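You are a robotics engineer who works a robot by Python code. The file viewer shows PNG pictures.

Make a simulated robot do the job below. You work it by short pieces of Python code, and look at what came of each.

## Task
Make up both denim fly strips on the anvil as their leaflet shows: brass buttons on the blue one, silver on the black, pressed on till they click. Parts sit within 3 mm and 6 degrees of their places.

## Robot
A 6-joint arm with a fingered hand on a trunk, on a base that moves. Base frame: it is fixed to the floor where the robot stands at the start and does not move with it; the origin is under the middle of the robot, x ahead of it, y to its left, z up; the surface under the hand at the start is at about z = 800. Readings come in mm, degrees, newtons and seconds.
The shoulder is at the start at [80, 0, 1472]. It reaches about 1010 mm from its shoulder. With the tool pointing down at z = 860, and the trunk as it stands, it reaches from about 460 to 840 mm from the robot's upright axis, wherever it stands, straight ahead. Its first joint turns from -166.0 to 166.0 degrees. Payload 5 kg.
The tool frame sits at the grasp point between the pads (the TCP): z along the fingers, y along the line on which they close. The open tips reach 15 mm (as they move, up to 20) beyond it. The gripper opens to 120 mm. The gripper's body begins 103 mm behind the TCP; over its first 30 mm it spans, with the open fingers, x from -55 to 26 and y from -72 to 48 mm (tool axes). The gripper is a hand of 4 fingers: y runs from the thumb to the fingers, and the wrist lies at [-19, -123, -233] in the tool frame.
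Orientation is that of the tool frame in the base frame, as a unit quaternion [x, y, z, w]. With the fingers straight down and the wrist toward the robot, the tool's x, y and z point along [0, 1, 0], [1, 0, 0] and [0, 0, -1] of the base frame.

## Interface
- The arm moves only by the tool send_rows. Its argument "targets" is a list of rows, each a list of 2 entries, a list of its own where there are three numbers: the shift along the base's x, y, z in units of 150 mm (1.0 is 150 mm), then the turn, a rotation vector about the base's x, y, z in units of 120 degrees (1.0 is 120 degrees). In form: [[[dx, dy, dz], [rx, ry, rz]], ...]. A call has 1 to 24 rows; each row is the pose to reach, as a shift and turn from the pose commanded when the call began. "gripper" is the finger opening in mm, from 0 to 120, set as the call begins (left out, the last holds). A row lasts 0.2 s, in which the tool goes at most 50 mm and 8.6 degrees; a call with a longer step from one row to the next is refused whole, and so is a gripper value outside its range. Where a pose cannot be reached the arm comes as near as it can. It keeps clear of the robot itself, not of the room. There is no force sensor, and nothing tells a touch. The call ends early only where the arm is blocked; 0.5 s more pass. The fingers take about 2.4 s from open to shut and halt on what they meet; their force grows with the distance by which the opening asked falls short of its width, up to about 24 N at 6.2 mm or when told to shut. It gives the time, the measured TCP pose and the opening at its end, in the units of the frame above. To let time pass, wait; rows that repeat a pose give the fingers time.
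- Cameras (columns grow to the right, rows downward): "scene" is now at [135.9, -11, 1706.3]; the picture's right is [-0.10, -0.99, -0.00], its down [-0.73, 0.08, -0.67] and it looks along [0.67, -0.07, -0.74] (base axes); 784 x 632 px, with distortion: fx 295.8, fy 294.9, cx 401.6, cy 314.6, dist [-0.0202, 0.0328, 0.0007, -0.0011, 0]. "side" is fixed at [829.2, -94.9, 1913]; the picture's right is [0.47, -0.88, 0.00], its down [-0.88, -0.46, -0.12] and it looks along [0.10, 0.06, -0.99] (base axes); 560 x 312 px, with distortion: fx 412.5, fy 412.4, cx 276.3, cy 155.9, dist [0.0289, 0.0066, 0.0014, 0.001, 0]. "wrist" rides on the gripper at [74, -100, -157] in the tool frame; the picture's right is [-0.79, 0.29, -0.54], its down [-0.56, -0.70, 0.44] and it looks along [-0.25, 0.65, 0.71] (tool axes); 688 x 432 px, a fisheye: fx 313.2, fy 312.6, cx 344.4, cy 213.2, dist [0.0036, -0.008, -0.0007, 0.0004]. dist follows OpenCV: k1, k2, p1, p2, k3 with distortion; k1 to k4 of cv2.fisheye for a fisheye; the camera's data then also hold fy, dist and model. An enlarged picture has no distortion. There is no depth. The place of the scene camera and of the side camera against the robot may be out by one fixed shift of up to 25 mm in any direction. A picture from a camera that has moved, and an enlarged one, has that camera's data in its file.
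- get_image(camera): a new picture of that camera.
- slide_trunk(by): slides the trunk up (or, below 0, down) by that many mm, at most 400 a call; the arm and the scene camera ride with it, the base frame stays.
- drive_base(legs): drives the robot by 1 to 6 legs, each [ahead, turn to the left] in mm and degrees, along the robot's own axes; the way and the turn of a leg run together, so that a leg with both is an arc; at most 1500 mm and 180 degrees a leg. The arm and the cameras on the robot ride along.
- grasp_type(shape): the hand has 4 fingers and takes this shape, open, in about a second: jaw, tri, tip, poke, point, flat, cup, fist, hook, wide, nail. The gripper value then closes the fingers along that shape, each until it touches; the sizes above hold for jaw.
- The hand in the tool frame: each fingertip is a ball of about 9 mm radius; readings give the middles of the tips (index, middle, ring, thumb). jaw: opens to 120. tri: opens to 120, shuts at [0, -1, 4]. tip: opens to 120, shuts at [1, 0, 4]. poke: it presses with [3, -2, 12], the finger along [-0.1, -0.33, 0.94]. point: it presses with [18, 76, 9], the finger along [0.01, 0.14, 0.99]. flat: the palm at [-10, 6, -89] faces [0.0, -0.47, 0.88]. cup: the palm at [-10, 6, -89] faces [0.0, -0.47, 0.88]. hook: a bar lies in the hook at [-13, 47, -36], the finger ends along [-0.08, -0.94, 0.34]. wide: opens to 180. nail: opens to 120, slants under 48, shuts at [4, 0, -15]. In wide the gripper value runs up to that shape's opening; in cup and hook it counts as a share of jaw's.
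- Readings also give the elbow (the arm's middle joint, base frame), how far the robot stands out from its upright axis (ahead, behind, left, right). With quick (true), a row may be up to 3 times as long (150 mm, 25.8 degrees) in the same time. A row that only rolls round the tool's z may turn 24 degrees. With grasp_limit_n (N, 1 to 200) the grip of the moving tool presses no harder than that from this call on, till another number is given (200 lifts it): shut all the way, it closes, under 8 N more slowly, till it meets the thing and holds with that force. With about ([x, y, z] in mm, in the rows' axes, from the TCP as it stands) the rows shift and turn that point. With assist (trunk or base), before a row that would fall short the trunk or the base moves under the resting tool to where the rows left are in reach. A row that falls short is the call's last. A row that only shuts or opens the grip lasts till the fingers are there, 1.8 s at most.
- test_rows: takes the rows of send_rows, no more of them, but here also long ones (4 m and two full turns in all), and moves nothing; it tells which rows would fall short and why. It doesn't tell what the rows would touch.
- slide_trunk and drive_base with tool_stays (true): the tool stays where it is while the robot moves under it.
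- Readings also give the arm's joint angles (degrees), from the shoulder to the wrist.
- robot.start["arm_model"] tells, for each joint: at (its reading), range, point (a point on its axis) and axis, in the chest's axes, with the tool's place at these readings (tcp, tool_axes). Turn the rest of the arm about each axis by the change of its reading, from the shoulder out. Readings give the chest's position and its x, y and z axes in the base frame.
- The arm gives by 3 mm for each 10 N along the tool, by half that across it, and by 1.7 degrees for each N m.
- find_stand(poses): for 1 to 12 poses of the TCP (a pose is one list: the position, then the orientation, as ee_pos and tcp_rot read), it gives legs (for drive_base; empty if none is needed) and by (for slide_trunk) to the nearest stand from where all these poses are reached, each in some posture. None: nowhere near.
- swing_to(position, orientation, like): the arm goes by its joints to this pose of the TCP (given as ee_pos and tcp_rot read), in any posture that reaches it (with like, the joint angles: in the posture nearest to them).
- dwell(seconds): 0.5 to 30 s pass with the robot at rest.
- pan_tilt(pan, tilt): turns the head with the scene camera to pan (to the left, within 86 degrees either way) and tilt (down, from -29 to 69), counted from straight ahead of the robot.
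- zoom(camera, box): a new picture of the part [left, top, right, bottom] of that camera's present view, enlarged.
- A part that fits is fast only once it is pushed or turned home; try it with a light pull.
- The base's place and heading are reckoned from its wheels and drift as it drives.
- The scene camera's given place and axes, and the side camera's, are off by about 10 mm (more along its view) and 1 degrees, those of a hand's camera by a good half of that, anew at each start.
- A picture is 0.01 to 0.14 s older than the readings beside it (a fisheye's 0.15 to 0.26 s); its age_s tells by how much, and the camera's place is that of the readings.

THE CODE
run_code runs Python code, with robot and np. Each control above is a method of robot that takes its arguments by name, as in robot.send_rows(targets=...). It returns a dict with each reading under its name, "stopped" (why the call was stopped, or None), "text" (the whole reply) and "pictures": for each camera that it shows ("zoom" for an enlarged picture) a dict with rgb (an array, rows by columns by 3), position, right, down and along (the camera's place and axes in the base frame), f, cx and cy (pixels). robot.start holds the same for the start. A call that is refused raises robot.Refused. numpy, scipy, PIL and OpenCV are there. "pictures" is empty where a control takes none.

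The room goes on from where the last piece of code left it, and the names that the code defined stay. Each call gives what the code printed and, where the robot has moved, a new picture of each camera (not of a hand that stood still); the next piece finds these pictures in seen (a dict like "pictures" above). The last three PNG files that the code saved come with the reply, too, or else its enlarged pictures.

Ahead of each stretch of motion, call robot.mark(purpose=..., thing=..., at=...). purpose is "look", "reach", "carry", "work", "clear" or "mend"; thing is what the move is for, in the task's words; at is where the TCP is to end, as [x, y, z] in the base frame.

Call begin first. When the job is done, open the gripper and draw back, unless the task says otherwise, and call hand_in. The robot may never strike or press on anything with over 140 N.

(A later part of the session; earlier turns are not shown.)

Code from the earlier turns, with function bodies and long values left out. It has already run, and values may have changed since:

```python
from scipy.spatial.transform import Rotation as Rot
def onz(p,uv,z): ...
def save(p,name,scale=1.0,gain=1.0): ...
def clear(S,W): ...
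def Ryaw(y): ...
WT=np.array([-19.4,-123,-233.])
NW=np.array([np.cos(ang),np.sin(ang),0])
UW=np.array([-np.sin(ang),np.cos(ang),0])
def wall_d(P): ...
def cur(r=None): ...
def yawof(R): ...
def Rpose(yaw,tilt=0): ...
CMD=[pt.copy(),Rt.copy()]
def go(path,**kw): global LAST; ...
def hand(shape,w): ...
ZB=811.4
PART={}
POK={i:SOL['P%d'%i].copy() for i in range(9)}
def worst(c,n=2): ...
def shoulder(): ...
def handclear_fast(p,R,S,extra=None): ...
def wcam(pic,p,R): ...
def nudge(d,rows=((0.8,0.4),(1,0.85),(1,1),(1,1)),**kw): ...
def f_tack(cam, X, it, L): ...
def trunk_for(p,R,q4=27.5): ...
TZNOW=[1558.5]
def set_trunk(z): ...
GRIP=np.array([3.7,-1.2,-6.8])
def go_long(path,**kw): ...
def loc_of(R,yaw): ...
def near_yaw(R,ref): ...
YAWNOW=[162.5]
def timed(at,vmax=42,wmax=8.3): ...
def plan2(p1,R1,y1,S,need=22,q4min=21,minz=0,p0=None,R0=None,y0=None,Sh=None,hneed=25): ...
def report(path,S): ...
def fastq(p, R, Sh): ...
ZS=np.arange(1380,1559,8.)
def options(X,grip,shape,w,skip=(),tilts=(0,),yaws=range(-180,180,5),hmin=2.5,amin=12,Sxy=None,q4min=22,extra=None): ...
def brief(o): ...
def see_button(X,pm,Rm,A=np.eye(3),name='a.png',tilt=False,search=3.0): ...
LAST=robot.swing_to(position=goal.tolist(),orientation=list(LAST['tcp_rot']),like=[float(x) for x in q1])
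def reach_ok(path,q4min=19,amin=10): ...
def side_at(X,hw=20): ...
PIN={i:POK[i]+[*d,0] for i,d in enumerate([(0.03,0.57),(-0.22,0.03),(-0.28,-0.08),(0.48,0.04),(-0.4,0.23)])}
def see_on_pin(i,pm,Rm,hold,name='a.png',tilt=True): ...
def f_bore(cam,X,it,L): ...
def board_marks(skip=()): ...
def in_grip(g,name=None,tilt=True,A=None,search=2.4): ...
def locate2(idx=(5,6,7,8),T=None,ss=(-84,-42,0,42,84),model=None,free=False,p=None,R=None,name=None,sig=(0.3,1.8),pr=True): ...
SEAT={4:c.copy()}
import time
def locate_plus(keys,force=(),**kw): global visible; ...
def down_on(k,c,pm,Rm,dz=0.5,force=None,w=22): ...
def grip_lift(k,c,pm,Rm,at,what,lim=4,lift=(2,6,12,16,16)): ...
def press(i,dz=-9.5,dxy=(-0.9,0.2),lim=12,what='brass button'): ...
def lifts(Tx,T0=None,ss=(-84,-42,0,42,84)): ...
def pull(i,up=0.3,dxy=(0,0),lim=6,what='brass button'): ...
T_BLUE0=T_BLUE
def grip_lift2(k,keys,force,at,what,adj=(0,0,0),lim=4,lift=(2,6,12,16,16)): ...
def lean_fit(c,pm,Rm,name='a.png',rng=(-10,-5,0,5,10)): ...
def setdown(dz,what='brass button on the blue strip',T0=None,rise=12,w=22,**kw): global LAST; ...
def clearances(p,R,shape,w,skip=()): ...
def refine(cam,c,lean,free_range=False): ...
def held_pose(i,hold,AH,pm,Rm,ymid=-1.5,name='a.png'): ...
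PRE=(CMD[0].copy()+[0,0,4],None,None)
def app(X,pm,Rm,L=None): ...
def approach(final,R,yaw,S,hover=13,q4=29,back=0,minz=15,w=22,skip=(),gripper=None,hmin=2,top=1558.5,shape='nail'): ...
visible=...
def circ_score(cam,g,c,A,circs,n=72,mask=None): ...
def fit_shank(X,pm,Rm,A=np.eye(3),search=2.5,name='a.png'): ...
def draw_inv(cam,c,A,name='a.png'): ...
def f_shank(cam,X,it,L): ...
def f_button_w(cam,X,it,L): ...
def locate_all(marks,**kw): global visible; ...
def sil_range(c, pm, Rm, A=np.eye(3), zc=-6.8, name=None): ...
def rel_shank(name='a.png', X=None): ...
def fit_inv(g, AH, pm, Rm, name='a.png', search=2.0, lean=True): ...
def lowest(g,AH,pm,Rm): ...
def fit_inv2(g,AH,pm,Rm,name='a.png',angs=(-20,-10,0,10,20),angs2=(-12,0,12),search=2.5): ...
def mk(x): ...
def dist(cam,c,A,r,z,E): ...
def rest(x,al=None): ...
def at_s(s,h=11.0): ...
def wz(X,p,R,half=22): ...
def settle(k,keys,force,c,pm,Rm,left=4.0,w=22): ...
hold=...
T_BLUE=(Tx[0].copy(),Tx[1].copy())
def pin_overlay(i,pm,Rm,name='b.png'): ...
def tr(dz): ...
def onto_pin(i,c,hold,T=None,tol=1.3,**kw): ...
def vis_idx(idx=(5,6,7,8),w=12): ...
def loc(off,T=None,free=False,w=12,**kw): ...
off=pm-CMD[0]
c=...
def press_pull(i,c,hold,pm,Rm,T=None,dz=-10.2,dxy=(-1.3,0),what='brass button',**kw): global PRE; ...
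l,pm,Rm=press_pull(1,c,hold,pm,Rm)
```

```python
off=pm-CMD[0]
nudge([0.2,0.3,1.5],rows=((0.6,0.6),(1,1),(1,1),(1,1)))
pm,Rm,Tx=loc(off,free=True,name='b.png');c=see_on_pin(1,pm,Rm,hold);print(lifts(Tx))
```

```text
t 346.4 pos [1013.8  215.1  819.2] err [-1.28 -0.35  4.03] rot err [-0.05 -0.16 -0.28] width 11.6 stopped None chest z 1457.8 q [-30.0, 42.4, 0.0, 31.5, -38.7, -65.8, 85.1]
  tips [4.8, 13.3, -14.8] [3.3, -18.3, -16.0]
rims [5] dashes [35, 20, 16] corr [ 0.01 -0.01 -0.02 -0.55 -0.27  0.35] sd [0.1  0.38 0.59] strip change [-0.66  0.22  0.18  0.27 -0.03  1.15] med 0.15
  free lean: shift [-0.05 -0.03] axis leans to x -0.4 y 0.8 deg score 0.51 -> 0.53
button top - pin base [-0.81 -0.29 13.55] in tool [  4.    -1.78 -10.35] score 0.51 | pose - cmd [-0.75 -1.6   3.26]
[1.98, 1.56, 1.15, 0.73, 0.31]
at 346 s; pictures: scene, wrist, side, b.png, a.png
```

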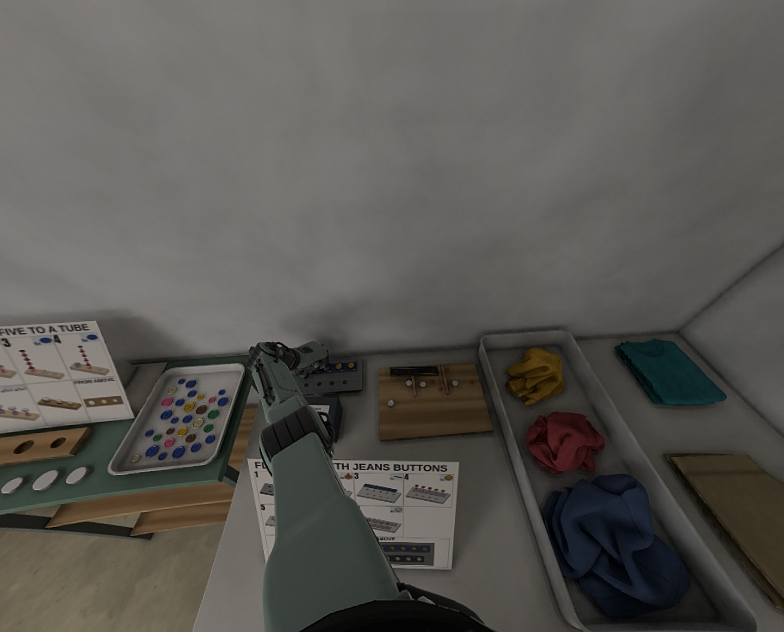

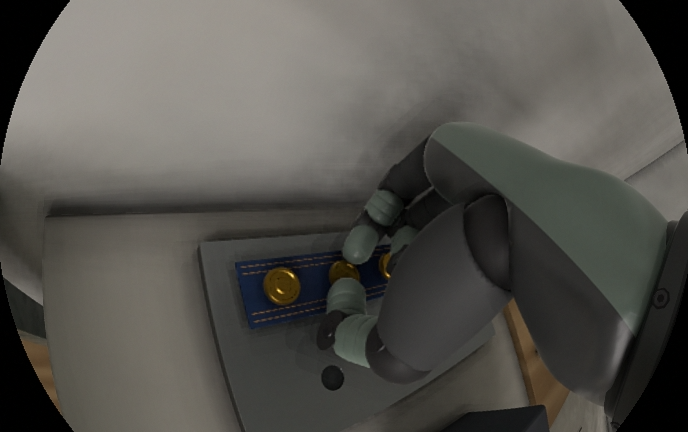

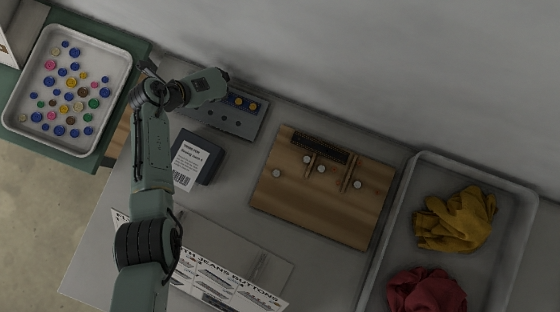

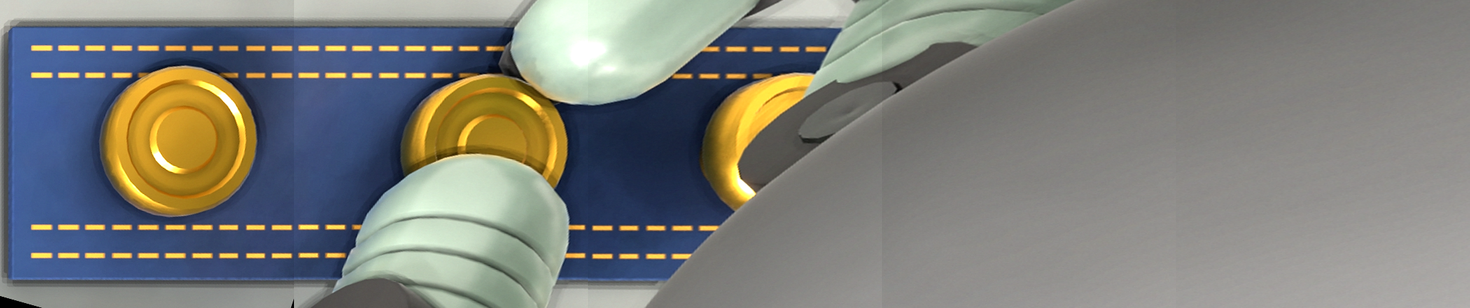

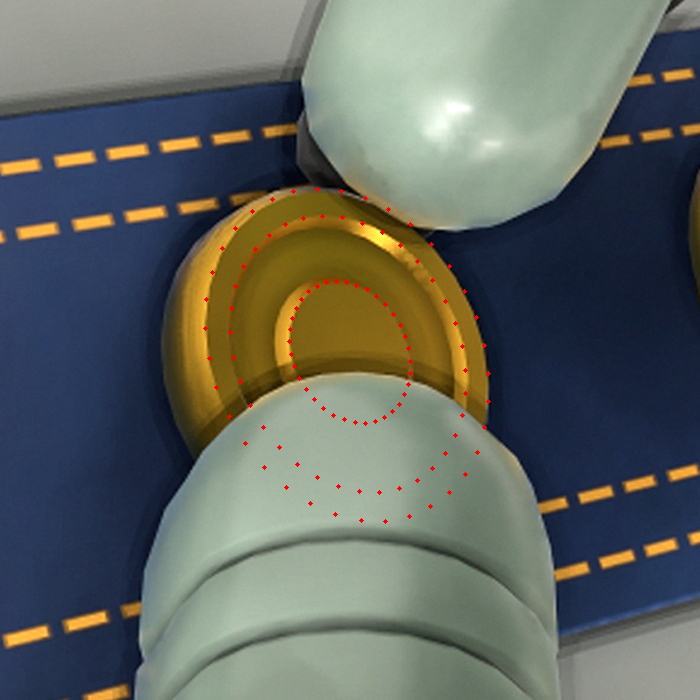

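```python
def setdown(d,off,what,T=None,rise=12,w=22,**kw):
    T0=T_BLUE if T is None else T
    nudge(d,rows=((1,0.4),(1,0.9),(1,1),(1,1)))
    p_,R_,Tx=loc(off,T=T,free=True,**kw);l=lifts(Tx,T0);print('lifts',l)
    if max(l[1:4])>0.7: print('NOT FLAT');return False
    robot.mark(purpose='clear',thing=what,at=(p_+[0,0,rise]).tolist())
    go([(CMD[0]+[0,0,z],CMD[1]) for z in (0.3,0.5,1.5,6,rise,rise)],gripper=w);return True
off=pm-CMD[0]
if setdown([0.6,0.1,-2.3],off,'brass button on the blue strip',w=18):
    pm,Rm,Tx=loc(off,free=True,name='b.png',w=18);print(lifts(Tx))
    pm,Rm,Tx=loc(off,w=18);T_BLUE=(Tx[0].copy(),Tx[1].copy());print(T_BLUE[0]-T_BLUE0[0])
    SEAT[1]=see_button(PIN[1]+[0,0,11.2],pm,Rm,tilt=True)
    SEAT[0]=see_button(PIN[0]+[0,0,11.2],pm,Rm,tilt=True)
for k in ('T5','T6','T7','T8'):
    print(k,brief(options(PART[k],GRIP,'nail',14,(k,),tilts=(0,),yaws=range(-180,180,5),hmin=1.5,amin=5)))
for i in (5,6,7,8):
    print(i,brief(options(POK[i]-[0,0,0],GRIP,'nail',14,(),tilts=(0,),yaws=range(-180,180,10))))
```

```text
t 347.3 pos [1015.9  215.4  816.8] err [ 0.22 -0.15  3.93] rot err [-0.05 -0.16 -0.28] width 11.6 stopped None chest z 1457.8 q [-29.9, 43.4, 0.0, 29.3, -39.1, -64.8, 85.9]
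  tips [4.8, 13.3, -14.8] [3.3, -18.3, -16.0]
rims [5] dashes [36, 19, 15] corr [-0.03 -0.03  0.    0.95  0.16  0.5 ] sd [0.11 0.4  0.59] strip change [ 0.08  0.2  -0.26 -0.73 -0.12 -0.09] med 0.10
lifts [-0.34, -0.22, -0.09, 0.04, 0.16]
t 349.5 pos [1015.8  217.1  829.8] err [0.12 1.55 4.93] rot err [-0.05 -0.16 -0.28] width 18.8 stopped None chest z 1457.8 q [-30.1, 41.2, 0.0, 35.7, -37.9, -68.2, 83.1]
  tips [3.7, 17.3, -15.0] [2.6, -19.8, -17.1]
rims [5] dashes [35, 28, 18] corr [-0.01 -0.   -0.07  0.23  0.57  1.06] sd [0.13 0.39 0.65] strip change [ 0.07  0.19  0.18  0.2  -0.12 -0.25] med 0.11
[-0.48, -0.37, -0.25, -0.14, -0.02]
rims [5] dashes [35, 28, 18] corr [ 0.03  0.12 -0.14  0.29  0.71  1.32] sd [0.1  0.26 0.15] strip change [ 0.    0.    0.11  0.21 -0.29 -0.  ] med 0.09
[ 0.27 -0.1  -0.  ]
  free lean: shift [ 0.   -0.02] axis leans to x -0.7 y 0.4 deg score 0.50 -> 0.51
button - expected [-0.57 -0.    0.  ] in tool [ 3.18 -2.06  3.02] score 0.50
  free lean: shift [-0.08 -0.06] axis leans to x 2.3 y 2.0 deg score 0.89 -> 0.91
button - expected [ 1.24 -0.93  0.  ] in tool [ 35.57 -27.41   3.01] score 0.89
T5 
   tilt 0: -140(tub2 a53 z1380)
T6 
T7 
T8 
   tilt 0: -165(rib23 a66 z1388)
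5 
   tilt 0: -60(P122 a15 z1428) -50(P116 a18 z1460) -40(P110 a27 z1492) -30(P16 a27 z1516) -20(P14 a21 z1532) -10(P14 a23 z1548) 0(box5 a23 z1558) 10(box6 a17 z1558) 20(P04 a17 z1558) 30(P04 a22 z1558) 40(P05 a34 z1558) 50(P08 a57 z1558) 60(P012 a52 z1540) 70(P017 a60 z1524) 80(P021 a58 z1500) 90(P021 a45 z1468) 100(P022 a45 z1436) 110(wall21 a56 z1404)
6 
   tilt 0: -80(box30 a14 z1396) -60(P222 a17 z1460) -50(P216 a26 z1492) -40(P210 a25 z1516) -30(P26 a29 z1540) -20(P24 a31 z1558) -10(P24 a14 z1558) 40(P15 a20 z1558) 50(P18 a38 z1558) 60(P113 a48 z1548) 70(P117 a55 z1532) 80(P121 a52 z1508) 90(P121 a57 z1484) 100(P122 a53 z1452) 110(wall21 a60 z1420)
7 
   tilt 0: -90(wall17 a17 z1396) -80(wall33 a15 z1428) -70(P329 a21 z1460) -60(P323 a30 z1492) -50(P316 a28 z1516) -40(P311 a31 z1540) -30(P37 a29 z1558) 50(P28 a28 z1558) 60(P212 a55 z1558) 70(P217 a59 z1540) 80(P221 a56 z1516) 90(P221 a59 z1492) 100(P222 a54 z1460) 110(wall21 a57 z1428)
8 
   tilt 0: -90(wall17 a25 z1428) -80(wall33 a30 z1460) -70(P428 a40 z1492) -60(P422 a36 z1516) -50(P416 a37 z1540) -40(P410 a34 z1558) -30(P46 a12 z1558) 50(P38 a23 z1558) 60(P313 a48 z1558) 70(P317 a70 z1548) 80(P321 a67 z1524) 90(P322 a51 z1492) 100(P322 a63 z1468) 110(wall21 a63 z1436)
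at 350 s; pictures: scene, wrist, side, b.png, a.png
```

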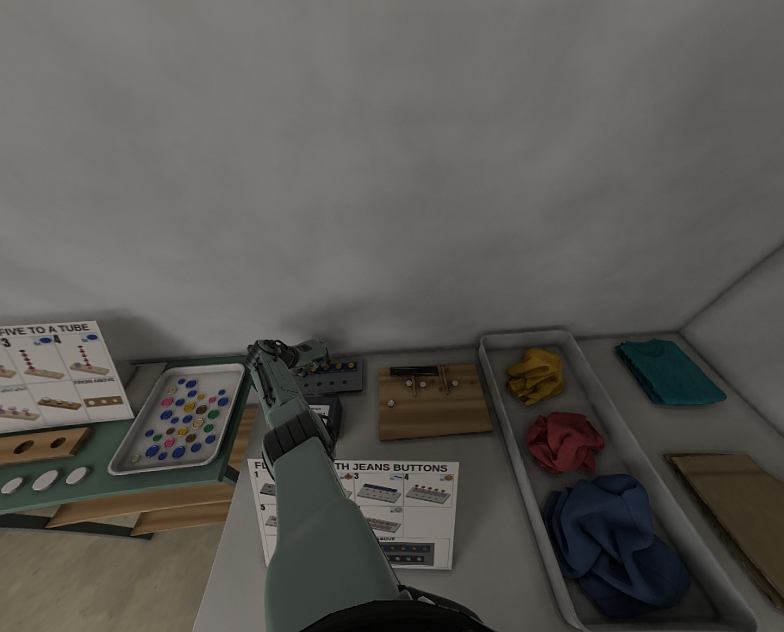

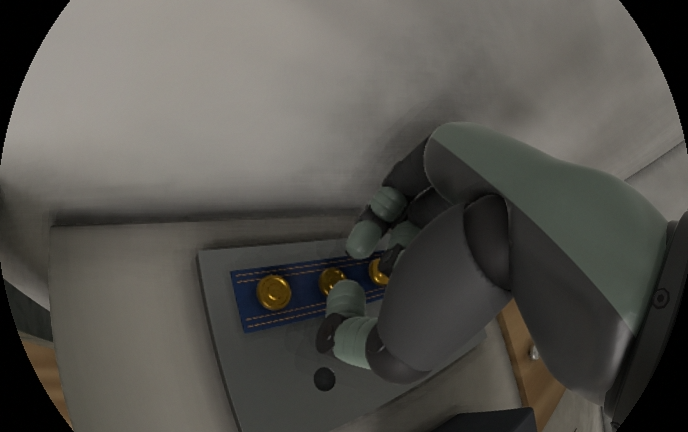

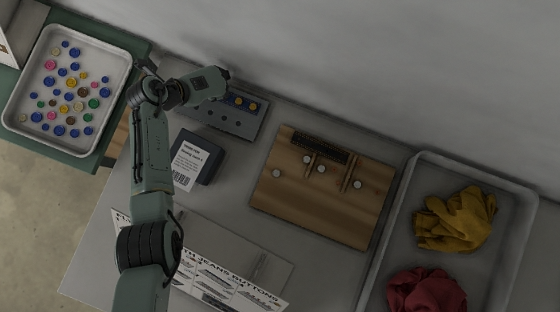

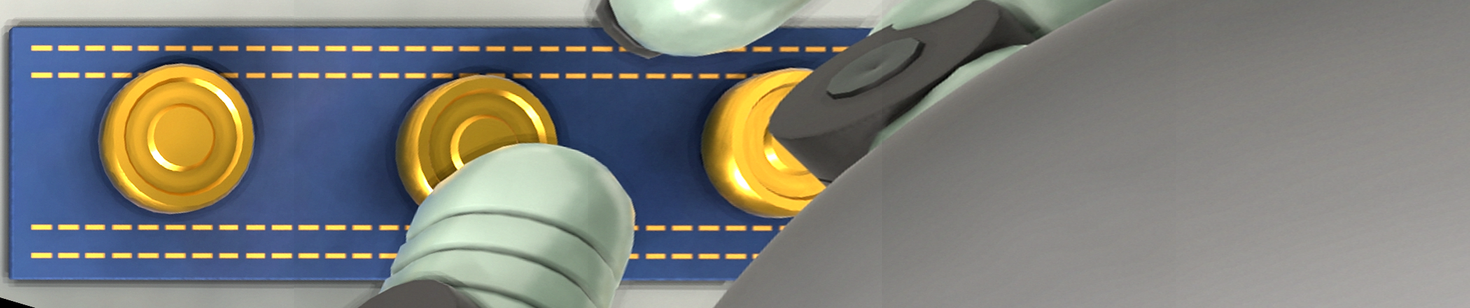

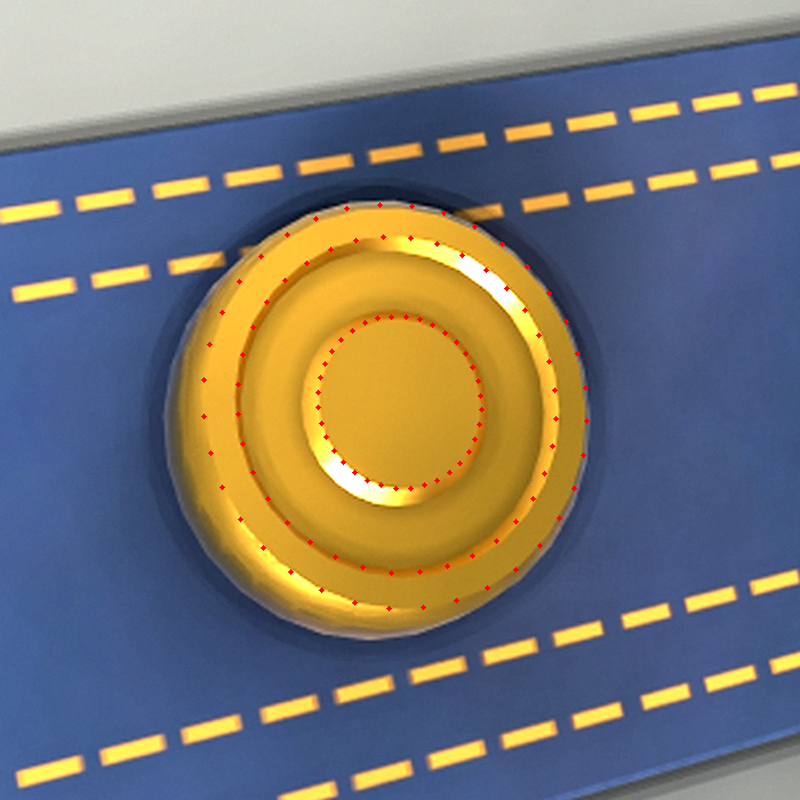

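```python
print(GRIP,shoulder(),LAST['robot x, y, heading'],ZS[[0,-1]])
hd=np.radians(8.25);AH_=np.array([np.cos(hd),np.sin(hd)])
def armbest(p,R,Sxy,q4min=22):
    Sh=np.array([[*Sxy,z] for z in np.arange(1330,1558.6,4.)]+[[*Sxy,1558.5]]);W=p+R@WT;c,q4,fd=clear(Sh,np.broadcast_to(W,Sh.shape));q6=np.degrees(np.arccos(fd@(R@[0,0.6,0.8])))
    c=np.where((q4>=q4min)&(q6<112),c,-999);j=c.argmax()
    if c[j]>-900 and abs(fastq(p,R,Sh[j])[3])>168: return -998,0
    return round(float(c[j])),round(Sh[j,2])
for k in ('T5','T6','T7','T8'):
    print(k)
    for yaw in range(-180,180,5):
        R=Rpose(yaw,0);p=PART[k]-R@GRIP;cl=clearances(p,R,'nail',14,(k,));m=min(cl.values())
        if m>0.4: print('  ',yaw,worst(cl,2),'%.1f'%m,[armbest(p,R,shoulder()[:2]+b*AH_) for b in (20,0,-30,-55,-80)])
```

```text
[ 3.7 -1.2 -6.8] [ 412.83 -113.64 1457.79] [331.7, -124.9, 8.3] [1380.  1558.5]
T5
   -150 wall 4 tub 10 3.6 [(68, 1386), (51, 1350), (-999, 1330), (-999, 1330), (-999, 1330)]
   -145 tub 6 wall 10 5.6 [(75, 1402), (54, 1366), (-999, 1330), (-999, 1330), (-999, 1330)]
   -140 tub 2 wall 14 1.6 [(78, 1418), (67, 1386), (-999, 1330), (-999, 1330), (-999, 1330)]
T6
   10 S3 1 rib2 2 1.1 [(31, 1558), (53, 1558), (41, 1530), (36, 1506), (19, 1474)]
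   15 rib2 1 S3 1 0.8 [(41, 1558), (60, 1554), (40, 1522), (28, 1494), (21, 1466)]
T7
T8
   -170 wall 1 rib2 4 1.4 [(83, 1414), (61, 1378), (-999, 1330), (-999, 1330), (-999, 1330)]
   -165 rib2 3 T7 3 2.6 [(83, 1422), (71, 1390), (-999, 1330), (-999, 1330), (-999, 1330)]
   -160 rib2 1 T7 1 0.6 [(79, 1430), (67, 1398), (-999, 1330), (-999, 1330), (-999, 1330)]
   5 rib2 2 black 10 1.9 [(-33, 1558), (-30, 1558), (-23, 1558), (-15, 1558), (-2, 1558)]
   10 rib2 2 T7 9 2.4 [(-31, 1558), (-27, 1558), (-20, 1558), (-10, 1558), (5, 1558)]
   15 rib2 1 T7 6 0.6 [(-28, 1558), (-24, 1558), (-15, 1558), (-4, 1558), (15, 1558)]
at 350 s; pictures: none, as the robot has not moved
```

```python
for yaw in (-168,-166,-164):
    R=Rpose(yaw,0);p=PART['T8']-R@GRIP;print(yaw,{k:round(float(v),1) for k,v in sorted(clearances(p,R,'nail',12,('T8',)).items(),key=lambda kv:kv[1])[:4]})
def go_tack(k,yaw,w=12,hover=12,q4=29,hmin=1.0,back=0):
    R=Rpose(yaw,0);final=PART[k]-R@GRIP
    robot.mark(purpose='reach',thing='tack on the board',at=final.tolist())
    approach(final,R,yaw,hand('nail',w),hover=hover,q4=q4,w=w,skip=(k,),gripper=w,hmin=hmin,back=back)
def look_tack(k,keys=None,force=(),w=12):
    pm,Rm=locate_plus([q for q in (PART if keys is None else keys) if q!=k],force=force,shape='nail',w=w,nmax=10)
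    pic=wz(PART[k]+[0,0,2],pm,Rm,30);L=[];c,ok=f_tack(wcam(pic,pm,Rm),PART[k],0,L);save(pic,'a.png',1.1,1.8)
    print('tack - map',c-PART[k],ok,'in tool',(c-pm)@Rm,'pose - cmd',pm-CMD[0],'to go',(c-Rm@GRIP)-pm);return pm,Rm,c
go_tack('T8',-166,hover=13)
pm,Rm,c=look_tack('T8')
```

```text
-168 {'wall': 2.5, 'rib2': 3.7, 'T7': 4.1, 'black': 7.9}
-166 {'rib2': 3.0, 'T7': 3.1, 'wall': 3.8, 'black': 8.0}
-164 {'T7': 2.0, 'rib2': 2.2, 'wall': 5.1, 'black': 8.1}
plan (dx,dz,dyaw,pw) (20, 15, 0, 1) short by -40 arm 109 hand -15 q4 29 q6 114
rows 19 arm 109 q4 29 (10, 'wall', -25.0) hover arm (array(55.88), np.float64(28.999999999999826)) drop 169.28739726303547 final rib2 3 T7 3 wall 4
Traceback (most recent call last):
  File "code253", line 12, in <module>
    go_tack('T8',-166,hover=13)
    ~~~~~~~^^^^^^^^^^^^^^^^^^^^
  File "code253", line 7, in go_tack
    approach(final,R,yaw,hand('nail',w),hover=hover,q4=q4,w=w,skip=(k,),gripper=w,hmin=hmin,back=back)
    ~~~~~~~~^^^^^^^^^^^^^^^^^^^^^^^^^^^^^^^^^^^^^^^^^^^^^^^^^^^^^^^^^^^^^^^^^^^^^^^^^^^^^^^^^^^^^^^^^^
  File "code217", line 9, in approach
    assert c_.min()>11 and q4_.min()>19 and pc[2]>hmin and a[0]>10
           ^^^^^^^^^^^^^^^^^^^^^^^^^^^^^^^^^^^^^^^^^^^^^^^^^^^^^^^
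AssertionError
at 350 s; pictures: none, as the robot has not moved
```

```python
import io,contextlib
def approach(final,R,yaw,S,hover=13,q4=29,back=0,minz=15,w=22,skip=(),gripper=None,hmin=2,shape='nail',dry=False,tops=None):
    hp=final+[0,0,hover]-back*NW;zt=trunk_for(hp,R,q4);best=None;z0=TZNOW[0]
    for zr in (tops or sorted({min(1558.5,max(z0,zt)+u) for u in (0,25,50,80,120,200)})):
        up=zr-z0;up=0 if up<3 else up;zr=z0+up;drop=max(zr-zt,0);drop=0 if drop<6 else drop
        Sh=np.array([*shoulder()[:2],zr]);buf=io.StringIO()
        try:
            with contextlib.redirect_stdout(buf): path=plan2(hp+[0,0,drop],R,yaw,S,minz=minz,need=15,p0=CMD[0]+[0,0,up],Sh=Sh)
        except TypeError: continue
        if not drop: path.append(path[-1])
        W=np.array([p+R_@WT for p,R_ in path]);c_,q4_,fd=clear(np.broadcast_to(Sh,W.shape),W)
        cl=[min(clearances(p,R_,shape,w,skip).items(),key=lambda kv:kv[1]) for p,R_ in path];v=np.array([x[1] for x in cl]);j=int(v.argmin())
        mid=v[2:-3].min() if len(v)>6 else 99;ok=c_.min()>13 and q4_.min()>19 and v.min()>hmin and mid>min(6,v[-1],v[0])-0.01
        print('  trunk %.0f'%zr,buf.getvalue().strip(),'| rows',len(path),'arm %.0f'%c_.min(),(j,cl[j][0],round(float(v[j]),1)),'mid %.0f'%mid,'drop %.0f'%drop,ok)
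        if ok: best=(up,zr,drop,path,Sh);break
    assert best,'no path'
    up,zr,drop,path,Sh=best;a=clear(Sh-[0,0,drop],hp+R@WT)[:2];print('hover arm',np.round(a),'final',worst(clearances(final,R,shape,w,skip),3));assert a[0]>10
    if dry: return path
    if up: set_trunk(zr)
    rp=report(path,S);print(rp);assert rp[1]>10 and min(rp[2])>1.5
    go_long(path,**({} if gripper is None else dict(gripper=gripper)));YAWNOW[0]=yaw
    if drop: set_trunk(TZNOW[0]-drop)
R=Rpose(-166,0);final=PART['T8']-R@GRIP
path=approach(final,R,-166,hand('nail',12),hover=13,q4=29,w=12,skip=('T8',),hmin=1,dry=True)
for p_,R_ in path: print(p_.round(),round(yawof(R_)),worst(clearances(p_,R_,'nail',12),2))
```

```text
trunk 1459 plan (dx,dz,dyaw,pw) (20, 15, 0, 1) short by -40 arm 15 hand -15 q4 29 q6 114 | rows 19 arm 15 (10, 'wall', -25.0) mid -25 drop 70 False
  trunk 1484 plan (dx,dz,dyaw,pw) (20, 15, 0, 1) short by -40 arm 39 hand -15 q4 29 q6 114 | rows 19 arm 39 (10, 'wall', -25.0) mid -25 drop 95 False
  trunk 1509 plan (dx,dz,dyaw,pw) (20, 15, 0, 1) short by -40 arm 63 hand -15 q4 29 q6 114 | rows 19 arm 62 (10, 'wall', -25.0) mid -25 drop 120 False
  trunk 1539 plan (dx,dz,dyaw,pw) (20, 15, 0, 1) short by -40 arm 91 hand -15 q4 29 q6 114 | rows 19 arm 91 (10, 'wall', -25.0) mid -25 drop 150 False
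  trunk 1558 plan (dx,dz,dyaw,pw) (20, 15, 0, 1) short by -40 arm 109 hand -15 q4 29 q6 114 | rows 19 arm 109 (10, 'wall', -25.0) mid -25 drop 169 False
Traceback (most recent call last):
  File "code254", line 25, in <module>
    path=approach(final,R,-166,hand('nail',12),hover=13,q4=29,w=12,skip=('T8',),hmin=1,dry=True)
  File "code254", line 17, in approach
    assert best,'no path'
           ^^^^
AssertionError: no path
at 350 s; pictures: none, as the robot has not moved
```

```python
am=robot.start['arm_model'];print(am.keys() if isinstance(am,dict) else type(am))
js=am['joints'] if isinstance(am,dict) and 'joints' in am else am
try:
    for j in js: print(j['range'],j['at'])
except Exception as e: print(am)
for k,yaw in (('T8',-166),('T5',-146)):
    R=Rpose(yaw,0);final=PART[k]-R@GRIP
    for q4 in (20,23,26,29):
        zt=trunk_for(final,R,q4);print(k,q4,round(zt),np.round(fastq(final,R,np.array([*shoulder()[:2],zt])),1))
```

```text
dict_keys(['at', 'range', 'point', 'axis', 'slides', 'tcp', 'tool_axes'])
{'at': [48.7, 28.09, 0.0, 116.82, 29.94, -115.17, -28.53], 'range': [[-164.0, 164.0], [-66.0, 124.0], [0.0, 0.0], [2.0, 147.0], [-164.0, 164.0], [-115.0, 115.0], [-172.0, 172.0]], 'point': [[79.9, 0.2, 105.1], [79.9, 0.2, 0.1], [117.9, -43.0, -107.7], [229.0, -169.5, -340.8], [291.2, -240.3, -274.1], [378.8, -340.1, -84.9], [421.0, -340.1, -140.9]], 'axis': [[0.0001, -0.0001, -1.0], [-0.7512, -0.66, 0.0], [0.0, 0.0, 0.0], [-0.7512, -0.66, 0.0], [0.3794, -0.4318, 0.8183], [-0.3814, -0.8788, -0.2868], [0.6016, -0.0004, -0.7988]], 'slides': [False, False, False, False, False, False, False], 'tcp': [501.7, -320.8, -318.0], 'tool_axes': [[0.0, 1.0, -0.0005], [1.0, 0.0, -0.0003], [-0.0003, -0.0005, -1.0]]}
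T8 20 1390 [  20.   -11.2 -108.   162. ]
T8 23 1387 [  23.   -11.3 -109.8  161.7]
T8 26 1382 [  26.   -11.4 -111.8  161.2]
T8 29 1376 [  29.   -11.6 -113.8  160.8]
T5 20 1368 [  20.   -25.1 -102.   137. ]
T5 23 1364 [  23.   -25.3 -103.7  136.2]
T5 26 1359 [  26.   -25.5 -105.5  135.3]
T5 29 1353 [  29.   -25.8 -107.4  134.4]
at 350 s; pictures: none, as the robot has not moved
```

```python
R=Rpose(-166,0);final=PART['T8']-R@GRIP
path=approach(final,R,-166,hand('nail',12),hover=13,q4=24.5,w=12,skip=('T8',),hmin=1,dry=True)
Sh=np.array([*shoulder()[:2],TZNOW[0]])
for p_,R_ in path: print(p_.round(),round(yawof(R_)),worst(clearances(p_,R_,'nail',12),2))
```

```text
trunk 1459 plan (dx,dz,dyaw,pw) (20, 15, 20, 1) short by -29 arm -17 hand 2 q4 25 q6 112 | rows 19 arm -17 (10, 'wall', -8.7) mid -9 drop 62 False
  trunk 1484 plan (dx,dz,dyaw,pw) (20, 15, 20, 1) short by -23 arm 7 hand 2 q4 25 q6 112 | rows 19 arm 7 (10, 'wall', -8.7) mid -9 drop 87 False
  trunk 1509 plan (dx,dz,dyaw,pw) (20, 15, 45, 1) short by -13 arm 2 hand 14 q4 25 q6 113 | rows 21 arm 2 (20, 'wall', 3.8) mid 4 drop 112 False
  trunk 1539 plan (dx,dz,dyaw,pw) (20, 15, 45, 1) short by -9 arm 32 hand 14 q4 25 q6 113 | rows 21 arm 32 (20, 'wall', 3.8) mid 4 drop 142 True
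hover arm [73. 25.] final rib2 3 T7 3 wall 4
[1016.  198.  910.] -31 wall 9 P1 91
[1017.  164.  919.] -30 wall 12 P2 99
[1016.  123.  928.] -31 wall 18 P3 108
[1014.   83.  935.] -36 wall 27 box 114
[1011.   44.  942.] -44 wall 40 box 122
[1007.   14.  946.] -52 wall 53 black 130
[1004.  -11.  949.] -61 wall 52 black 127
[1000.  -33.  952.] -69 wall 41 black 129
[997. -53. 954.] -77 wall 31 black 131
[993. -71. 955.] -85 wall 22 black 133
[990. -88. 957.] -93 wall 15 black 136
[ 986. -104.  958.] -101 wall 9 black 139
[ 982. -119.  958.] -110 wall 5 black 142
[ 979. -133.  959.] -118 wall 4 black 144
[ 975. -147.  960.] -126 wall 5 S2 146
[ 972. -160.  960.] -134 wall 8 T7 145
[ 968. -173.  960.] -142 wall 13 T7 145
[ 964. -185.  960.] -150 wall 8 T7 145
[ 961. -197.  960.] -159 wall 5 T8 144
[ 958. -204.  960.] -164 wall 4 T8 144
[ 958. -207.  960.] -166 wall 4 T8 144
at 350 s; pictures: none, as the robot has not moved
```

```python
from scipy.optimize import minimize as _min
def plan3(p0,R0,y0,p1,R1,y1,S,Sh,need=22,hneed=22,zmin=None,q6max=112.5):
    l0=loc_of(R0,y0);l1=loc_of(R1,y1);ss=np.linspace(0,1,21);Sx=S[np.argsort(-(np.linalg.norm(S[:,:2],axis=1)+S[:,3]))[:45]]
    def mk(x):
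        X=x.reshape(4,3)
        def at(s):
            b=np.array([4*s*(1-s)**3,6*s*s*(1-s)**2,4*s**3*(1-s)]);o=X@b
            return p0+(p1-p0)*s+o[0]*NW+o[1]*UW+[0,0,o[2]],Ryaw(y0+(y1-y0)*s+o[3])@Rot.from_rotvec(l0*(1-s)+l1*s).as_matrix()
        return at
    def ev(x):
        at=mk(x);Q=[at(s) for s in ss];P=np.array([q[0] for q in Q]);W=np.array([p+R@WT for p,R in Q]);c,q4,fd=clear(np.broadcast_to(Sh,W.shape),W)
        q6=np.degrees(np.arccos(np.clip([f@(q[1]@[0,0.6,0.8]) for f,q in zip(fd,Q)],-1,1)));h=np.array([handclear_fast(p,R,Sx)-10*0 for p,R in Q])
        wl=np.array([(wall_d(Sx[:,:3]@R.T+p)-Sx[:,3]).min() for p,R in Q]);h=np.minimum(h,wl)
        dist=np.minimum(np.linalg.norm(P-P[0],axis=1),np.linalg.norm(P-P[-1],axis=1))
        lim=np.minimum(hneed,np.minimum(h[0]+60*ss,h[-1]+60*(1-ss)));cl=min(need,c[0]-2,c[-1]-2)
        zl=np.minimum(ZB+45,np.minimum(P[0,2]+0.8*np.linalg.norm((P-P[0])[:,:2],axis=1),P[-1,2]+0.8*np.linalg.norm((P-P[-1])[:,:2],axis=1)))
        yw=np.array([y0+(y1-y0)*s+x[9:]@[4*s*(1-s)**3,6*s*s*(1-s)**2,4*s**3*(1-s)] for s in ss])
        T=np.maximum(np.linalg.norm(np.diff(P,axis=0),axis=1)/42,np.abs(np.diff(yw))/8.3).sum()+0.3*(np.linalg.norm(np.diff(P,axis=0),axis=1)/42+np.abs(np.diff(yw))/8.3).sum()
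        c=np.where(c<-900,-60,c);q4=np.nan_to_num(q4,nan=5);q6=np.nan_to_num(q6,nan=60)
        pen=(np.maximum(lim-h,0)**2).sum()+(np.maximum(cl-c,0)**2).sum()+4*(np.maximum(min(23,q4[0],q4[-1])-q4,0)**2).sum()+6*(np.maximum(q6-max(q6max,q6[0],q6[-1]),0)**2).sum()+(np.maximum(16-q6,0)**2).sum()+(np.maximum(zl-P[:,2],0)**2).sum()
        return T+0.05*pen+2e-5*(x**2).sum(),pen,c.min(),h[2:-2].min(),q4.min(),q6.max()
    x0=np.zeros(12);x0[6:9]=20
    f=_min(lambda x:ev(x*20)[0],x0/20,method='L-BFGS-B',options=dict(eps=0.01,maxiter=40));e=ev(f.x*20)
    print('plan3 pen %.0f arm %.0f hand %.0f q4 %.0f q6 %.0f'%e[1:]);return timed(mk(f.x*20)),e[1]
def approach(final,R,yaw,S,hover=13,q4=29,back=0,w=22,skip=(),gripper=None,hmin=2,shape='nail',dry=False,tops=None,minz=None):
    hp=final+[0,0,hover]-back*NW;zt=trunk_for(hp,R,q4);best=None;z0=TZNOW[0]
    for zr in (tops or sorted({min(1558.5,max(z0,zt)+u) for u in (0,35,70,110,200)})):
        up=zr-z0;up=0 if up<3 else up;zr=z0+up;drop=max(zr-zt,0);drop=0 if drop<6 else drop
        Sh=np.array([*shoulder()[:2],zr]);path,pen=plan3(CMD[0]+[0,0,up],CMD[1],near_yaw(CMD[1],YAWNOW[0]),hp+[0,0,drop],R,yaw,S,Sh)
        if not drop: path.append(path[-1])
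        W=np.array([p+R_@WT for p,R_ in path]);c_,q4_,fd=clear(np.broadcast_to(Sh,W.shape),W)
        cl=[min(clearances(p,R_,shape,w,skip).items(),key=lambda kv:kv[1]) for p,R_ in path];v=np.array([x[1] for x in cl]);j=int(v.argmin())
        mid=v[3:-4].min() if len(v)>8 else 99;ok=c_.min()>13 and q4_.min()>19 and v.min()>hmin and mid>min(10,v[-1]+3,v[0]+3) and pen<60
        print('  trunk %.0f'%zr,'rows',len(path),'arm %.0f'%c_.min(),(j,cl[j][0],round(float(v[j]),1)),'mid %.0f'%mid,'drop %.0f'%drop,ok)
        if ok: best=(up,zr,drop,path,Sh);break
    assert best,'no path'
    up,zr,drop,path,Sh=best;a=clear(Sh-[0,0,drop],hp+R@WT)[:2];print('hover arm',np.round(a),'final',worst(clearances(final,R,shape,w,skip),3));assert a[0]>10
    if dry: return path,Sh
    if up: set_trunk(zr)
    rp=report(path,S);print(rp);assert rp[1]>10 and min(rp[2])>1.5
    go_long(path,**({} if gripper is None else dict(gripper=gripper)));YAWNOW[0]=yaw
    if drop: set_trunk(TZNOW[0]-drop)
t0=time.time()
path,Sh=approach(final,R,-166,hand('nail',12),hover=13,q4=24.5,w=12,skip=('T8',),hmin=1,dry=True);print(time.time()-t0)
for p_,R_ in path: print(p_.round(),round(yawof(R_)),np.round(fastq(p_,R_,Sh)),worst(clearances(p_,R_,'nail',12),2))
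```

```text
plan3 pen 4 arm 13 hand 11 q4 25 q6 113
  trunk 1459 rows 19 arm 13 (18, 'wall', 3.8) mid 20 drop 62 False
plan3 pen 0 arm 22 hand 20 q4 25 q6 113
  trunk 1494 rows 19 arm 22 (18, 'wall', 3.8) mid 22 drop 97 True
hover arm [73. 25.] final rib2 3 T7 3 wall 4
8.7868013381958
[1014.  207.  862.] -36 [ 34. -38. -69.  86.] wall 13 P2 44
[1010.  190.  865.] -43 [ 35. -38. -73.  90.] wall 23 P2 45
[1004.  168.  868.] -51 [ 37. -38. -79.  95.] wall 36 P2 49
[998. 145. 871.] -59 [ 40. -37. -84.  99.] wall 43 P3 52
[991. 120. 874.] -66 [ 42. -36. -88. 103.] wall 37 P4 59
[984.  93. 876.] -74 [ 45. -35. -93. 107.] wall 32 P4 64
[977.  64. 878.] -82 [ 47. -34. -97. 111.] wall 28 P4 71
[970.  33. 879.] -89 [  49.  -33. -100.  115.] wall 26 black 74
[964.   1. 879.] -97 [  50.  -32. -104.  118.] wall 24 black 66
[959. -31. 880.] -105 [  51.  -31. -106.  122.] wall 23 black 64
[956. -61. 881.] -113 [  50.  -29. -108.  126.] wall 22 black 63
[954. -89. 883.] -120 [  49.  -27. -110.  130.] wall 22 black 69
[ 953. -115.  886.] -128 [  47.  -25. -111.  135.] wall 22 S1 72
[ 953. -137.  890.] -136 [  43.  -23. -112.  140.] wall 23 S2 77
[ 954. -158.  895.] -144 [  40.  -20. -112.  145.] wall 24 S2 81
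[ 955. -177.  901.] -151 [  35.  -17. -113.  151.] wall 15 T7 87
[ 956. -193.  908.] -159 [  30.  -14. -112.  156.] wall 9 T8 93
[ 957. -203.  913.] -164 [  26.  -12. -111.  160.] wall 5 T8 97
[ 958. -207.  915.] -166 [  25.  -11. -111.  161.] wall 4 T8 99
at 350 s; pictures: none, as the robot has not moved
```

```python
def go_tack(k,yaw,w=12,hover=12,q4=29,hmin=1.0,back=0,tops=None):
    R=Rpose(yaw,0);final=PART[k]-R@GRIP
    robot.mark(purpose='reach',thing='tack on the board',at=final.tolist())
    approach(final,R,yaw,hand('nail',w),hover=hover,q4=q4,w=w,skip=(k,),gripper=w,hmin=hmin,back=back,tops=tops)
go_tack('T8',-166,hover=13,q4=24.5,back=1.0,tops=[1494])
pm,Rm,c=look_tack('T8')
save(side_at(pm+Rm@WT,45),'c.png',1.5,1.5)
```

```text
plan3 pen 0 arm 22 hand 20 q4 25 q6 113
  trunk 1494 rows 19 arm 22 (18, 'wall', 4.8) mid 22 drop 95 True
hover arm [73. 25.] final rib2 3 T7 3 wall 4
trunk 34.5 pos [1014.4, 215.7, 863.4] err [-1.28  0.15  4.03] chest z 1492.7 q [-30.0, 41.4, 0.0, 35.1, -38.0, -67.9, 83.3] None
(19, 22.2, [13, 23, 36, 43, 37, 32, 28, 25, 24, 22, 22, 22, 23, 24, 25, 17, 10, 6, 5], 72)
t 354.8 pos [ 955.2 -207.8  916. ] err [-1.4  -0.79  3.8 ] rot err [-0.23 -0.11 -0.19] width 11.9 stopped None chest z 1492.7 q [11.7, 49.1, 0.0, 29.1, -11.7, -113.4, 161.3]
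  tips [5.4, 14.3, -13.9] [3.3, -17.1, -17.6]
trunk -94.6 pos [954.6, -206.7, 822.5] err [-2.    0.31  4.9 ] chest z 1400.0 q [11.6, 49.5, 0.0, 28.2, -11.7, -112.9, 161.4] None
locate n 4 of 4 corr [-0.1  -0.03  0.11  0.68  0.97 -1.9 ] sd [0.11 0.12 0.23] rms 0.64
tack - map [-0.13  0.37  0.  ] True in tool [ 4.94 -3.11  9.23] pose - cmd [-1.32  1.28  2.99] to go [  2.19  -0.83 -16.02]
at 357 s; pictures: scene, wrist, side, b.png, a.png, c.png
```

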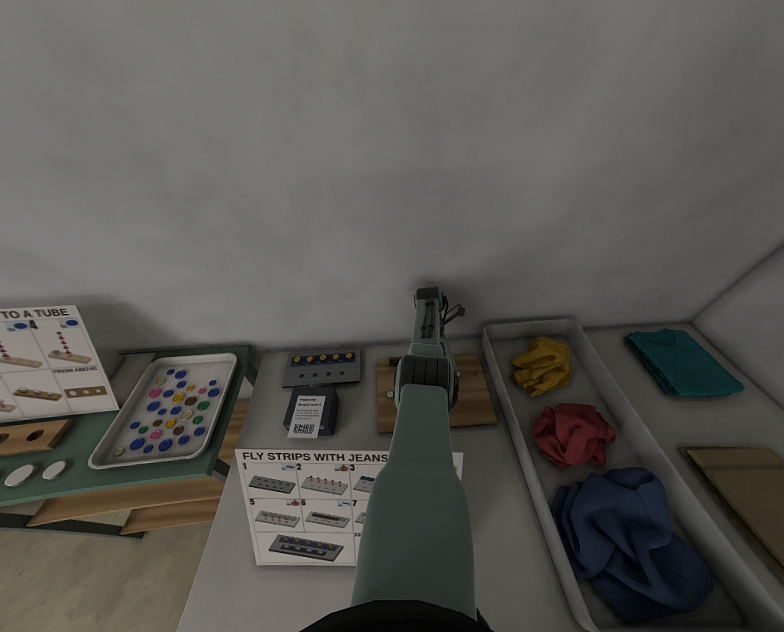

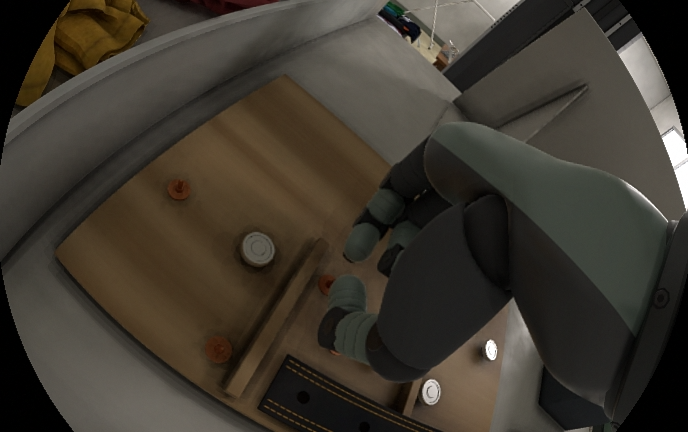

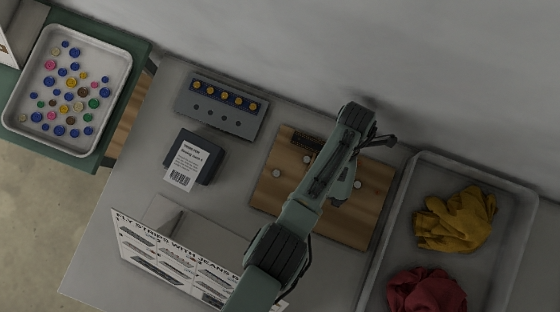

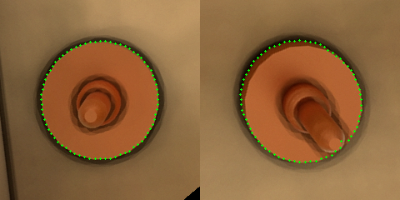

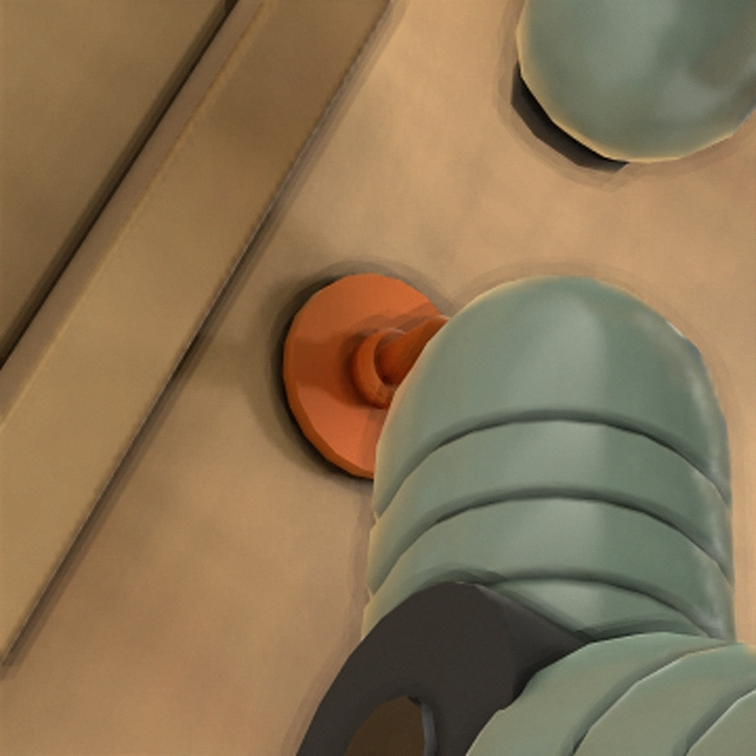

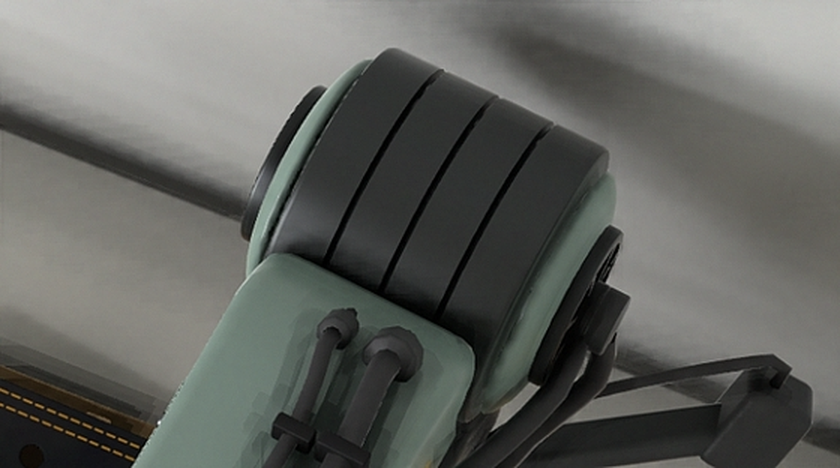

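```python
sc=side_at(pm+Rm@WT,45);W=pm+Rm@WT;Pw=onz(sc,np.array([[390,48],[500,97],[606,150]])/1.5,W[2]+5);print('wrist to wall',wall_d(Pw).round(1))
def down_tack(k,c,pm,Rm,left=10,press=1.3,keys=None,force=(),w=12,bias=(0,0,0),tolx=1.0,toly=1.6,q4min=19):
    G=GRIP+np.array(bias,float);d=(c-Rm@G)-pm;path=[(CMD[0]+np.array([d[0]*a,d[1]*a,(d[2]+left)*b]),CMD[1]) for a,b in ((0.8,0.4),(1,0.85),(1,1),(1,1))];assert reach_ok(path,q4min=q4min);go(path)
    pm,Rm,c=look_tack(k,keys,force,w);d=(c-Rm@G)-pm;g=d@Rm;print('left',g,worst(clearances(pm+[0,0,d[2]],Rm,'nail',w,(k,)),3))
    if abs(g[0])>tolx or abs(g[1])>toly: print('STOP');return pm,Rm,c,False
    tr(d[2]-press);pm,Rm,c=look_tack(k,keys,force,w);return pm,Rm,c,True
if wall_d(Pw).min()>4.5: pm,Rm,c,ok=down_tack('T8',c,pm,Rm,left=11.5)
```

```text
wrist to wall [17.  18.5 21.3]
reach: arm -999 q4 12..18 False
Traceback (most recent call last):
  File "code259", line 8, in <module>
    if wall_d(Pw).min()>4.5: pm,Rm,c,ok=down_tack('T8',c,pm,Rm,left=11.5)
                                        ~~~~~~~~~^^^^^^^^^^^^^^^^^^^^^^^^
  File "code259", line 4, in down_tack
    G=GRIP+np.array(bias,float);d=(c-Rm@G)-pm;path=[(CMD[0]+np.array([d[0]*a,d[1]*a,(d[2]+left)*b]),CMD[1]) for a,b in ((0.8,0.4),(1,0.85),(1,1),(1,1))];assert reach_ok(path,q4min=q4min);go(path)
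                                                                                                                                                                ~~~~~~~~^^^^^^^^^^^^^^^^^^
AssertionError
at 357 s; pictures: 1638_zoom.png
```

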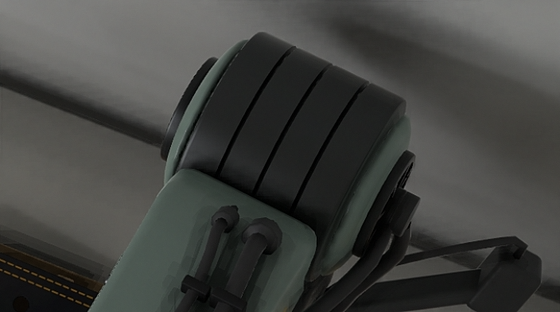

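```python
import inspect
print(CMD, cur())
```

```text
[array([ 956.6 , -207.01,  817.6 ]), array([[ 0.24, -0.97,  0.  ],
       [-0.97, -0.24,  0.  ],
       [ 0.  ,  0.  , -1.  ]])] (array([ 954.6, -206.7,  822.5]), array([[ 0.24, -0.97,  0.  ],
       [-0.97, -0.24, -0.  ],
       [ 0.  , -0.  , -1.  ]]))
at 357 s; pictures: none, as the robot has not moved
```

```python
robot.mark(purpose='reach',thing='tack on the board',at=(c-Rm@GRIP).tolist())
d=(c-Rm@GRIP)-pm;print(d)
path=[(CMD[0]+np.array([d[0]*a,d[1]*a,1.0*a]),CMD[1]) for a in (0.8,1,1)]
print(reach_ok(path))
if reach_ok(path):
    tr(-5);go(path);pm,Rm,c=look_tack('T8');d=(c-Rm@GRIP)-pm;print('left',d@Rm,worst(clearances(pm+[0,0,d[2]],Rm,'nail',12,('T8',)),3));print(LAST['joints'] if 'joints' in LAST else LAST.keys())
```

```text
[  2.19  -0.83 -16.02]
reach: arm 85 q4 20..21 True
True
reach: arm 85 q4 20..21 True
trunk -5.0 pos [955.0, -207.3, 816.1] err [-1.6  -0.29  3.5 ] chest z 1394.4 q [11.6, 49.5, 0.0, 28.1, -11.7, -112.8, 161.4] None
t 358.1 pos [ 957.8 -207.9  822.1] err [-1.   -0.05  3.5 ] rot err [-0.23 -0.11 -0.03] width 11.9 stopped None chest z 1394.4 q [11.7, 49.4, 0.0, 29.3, -11.8, -113.9, 161.1]
  tips [5.4, 14.3, -13.9] [3.3, -17.1, -17.6]
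locate n 3 of 3 corr [-0.02 -0.02  0.26 -1.92  0.98 -0.6 ] sd [0.22 0.13 0.55] rms 0.48
tack - map [-0.22  0.21  0.  ] True in tool [ 3.8  -2.68 10.12] pose - cmd [-2.92  0.93  2.9 ] to go [  1.5    0.2  -16.92]
left [ 0.1  -1.48 16.92] T7 2 rib2 3 wall 6
dict_keys(['stopped', 'text', 'time', 'ee_pos', 'tcp_rot', 'width', 'shape', 'fingertips', 'joint angles', 'elbow', "joints allow a turn about the tool's z of", 'trunk travel left (down, up)', 'robot x, y, heading', 'stands out', 'chest position', 'chest axes', 'head pan, tilt', 'pictures'])
at 358 s; pictures: scene, wrist, side, b.png, a.png
```

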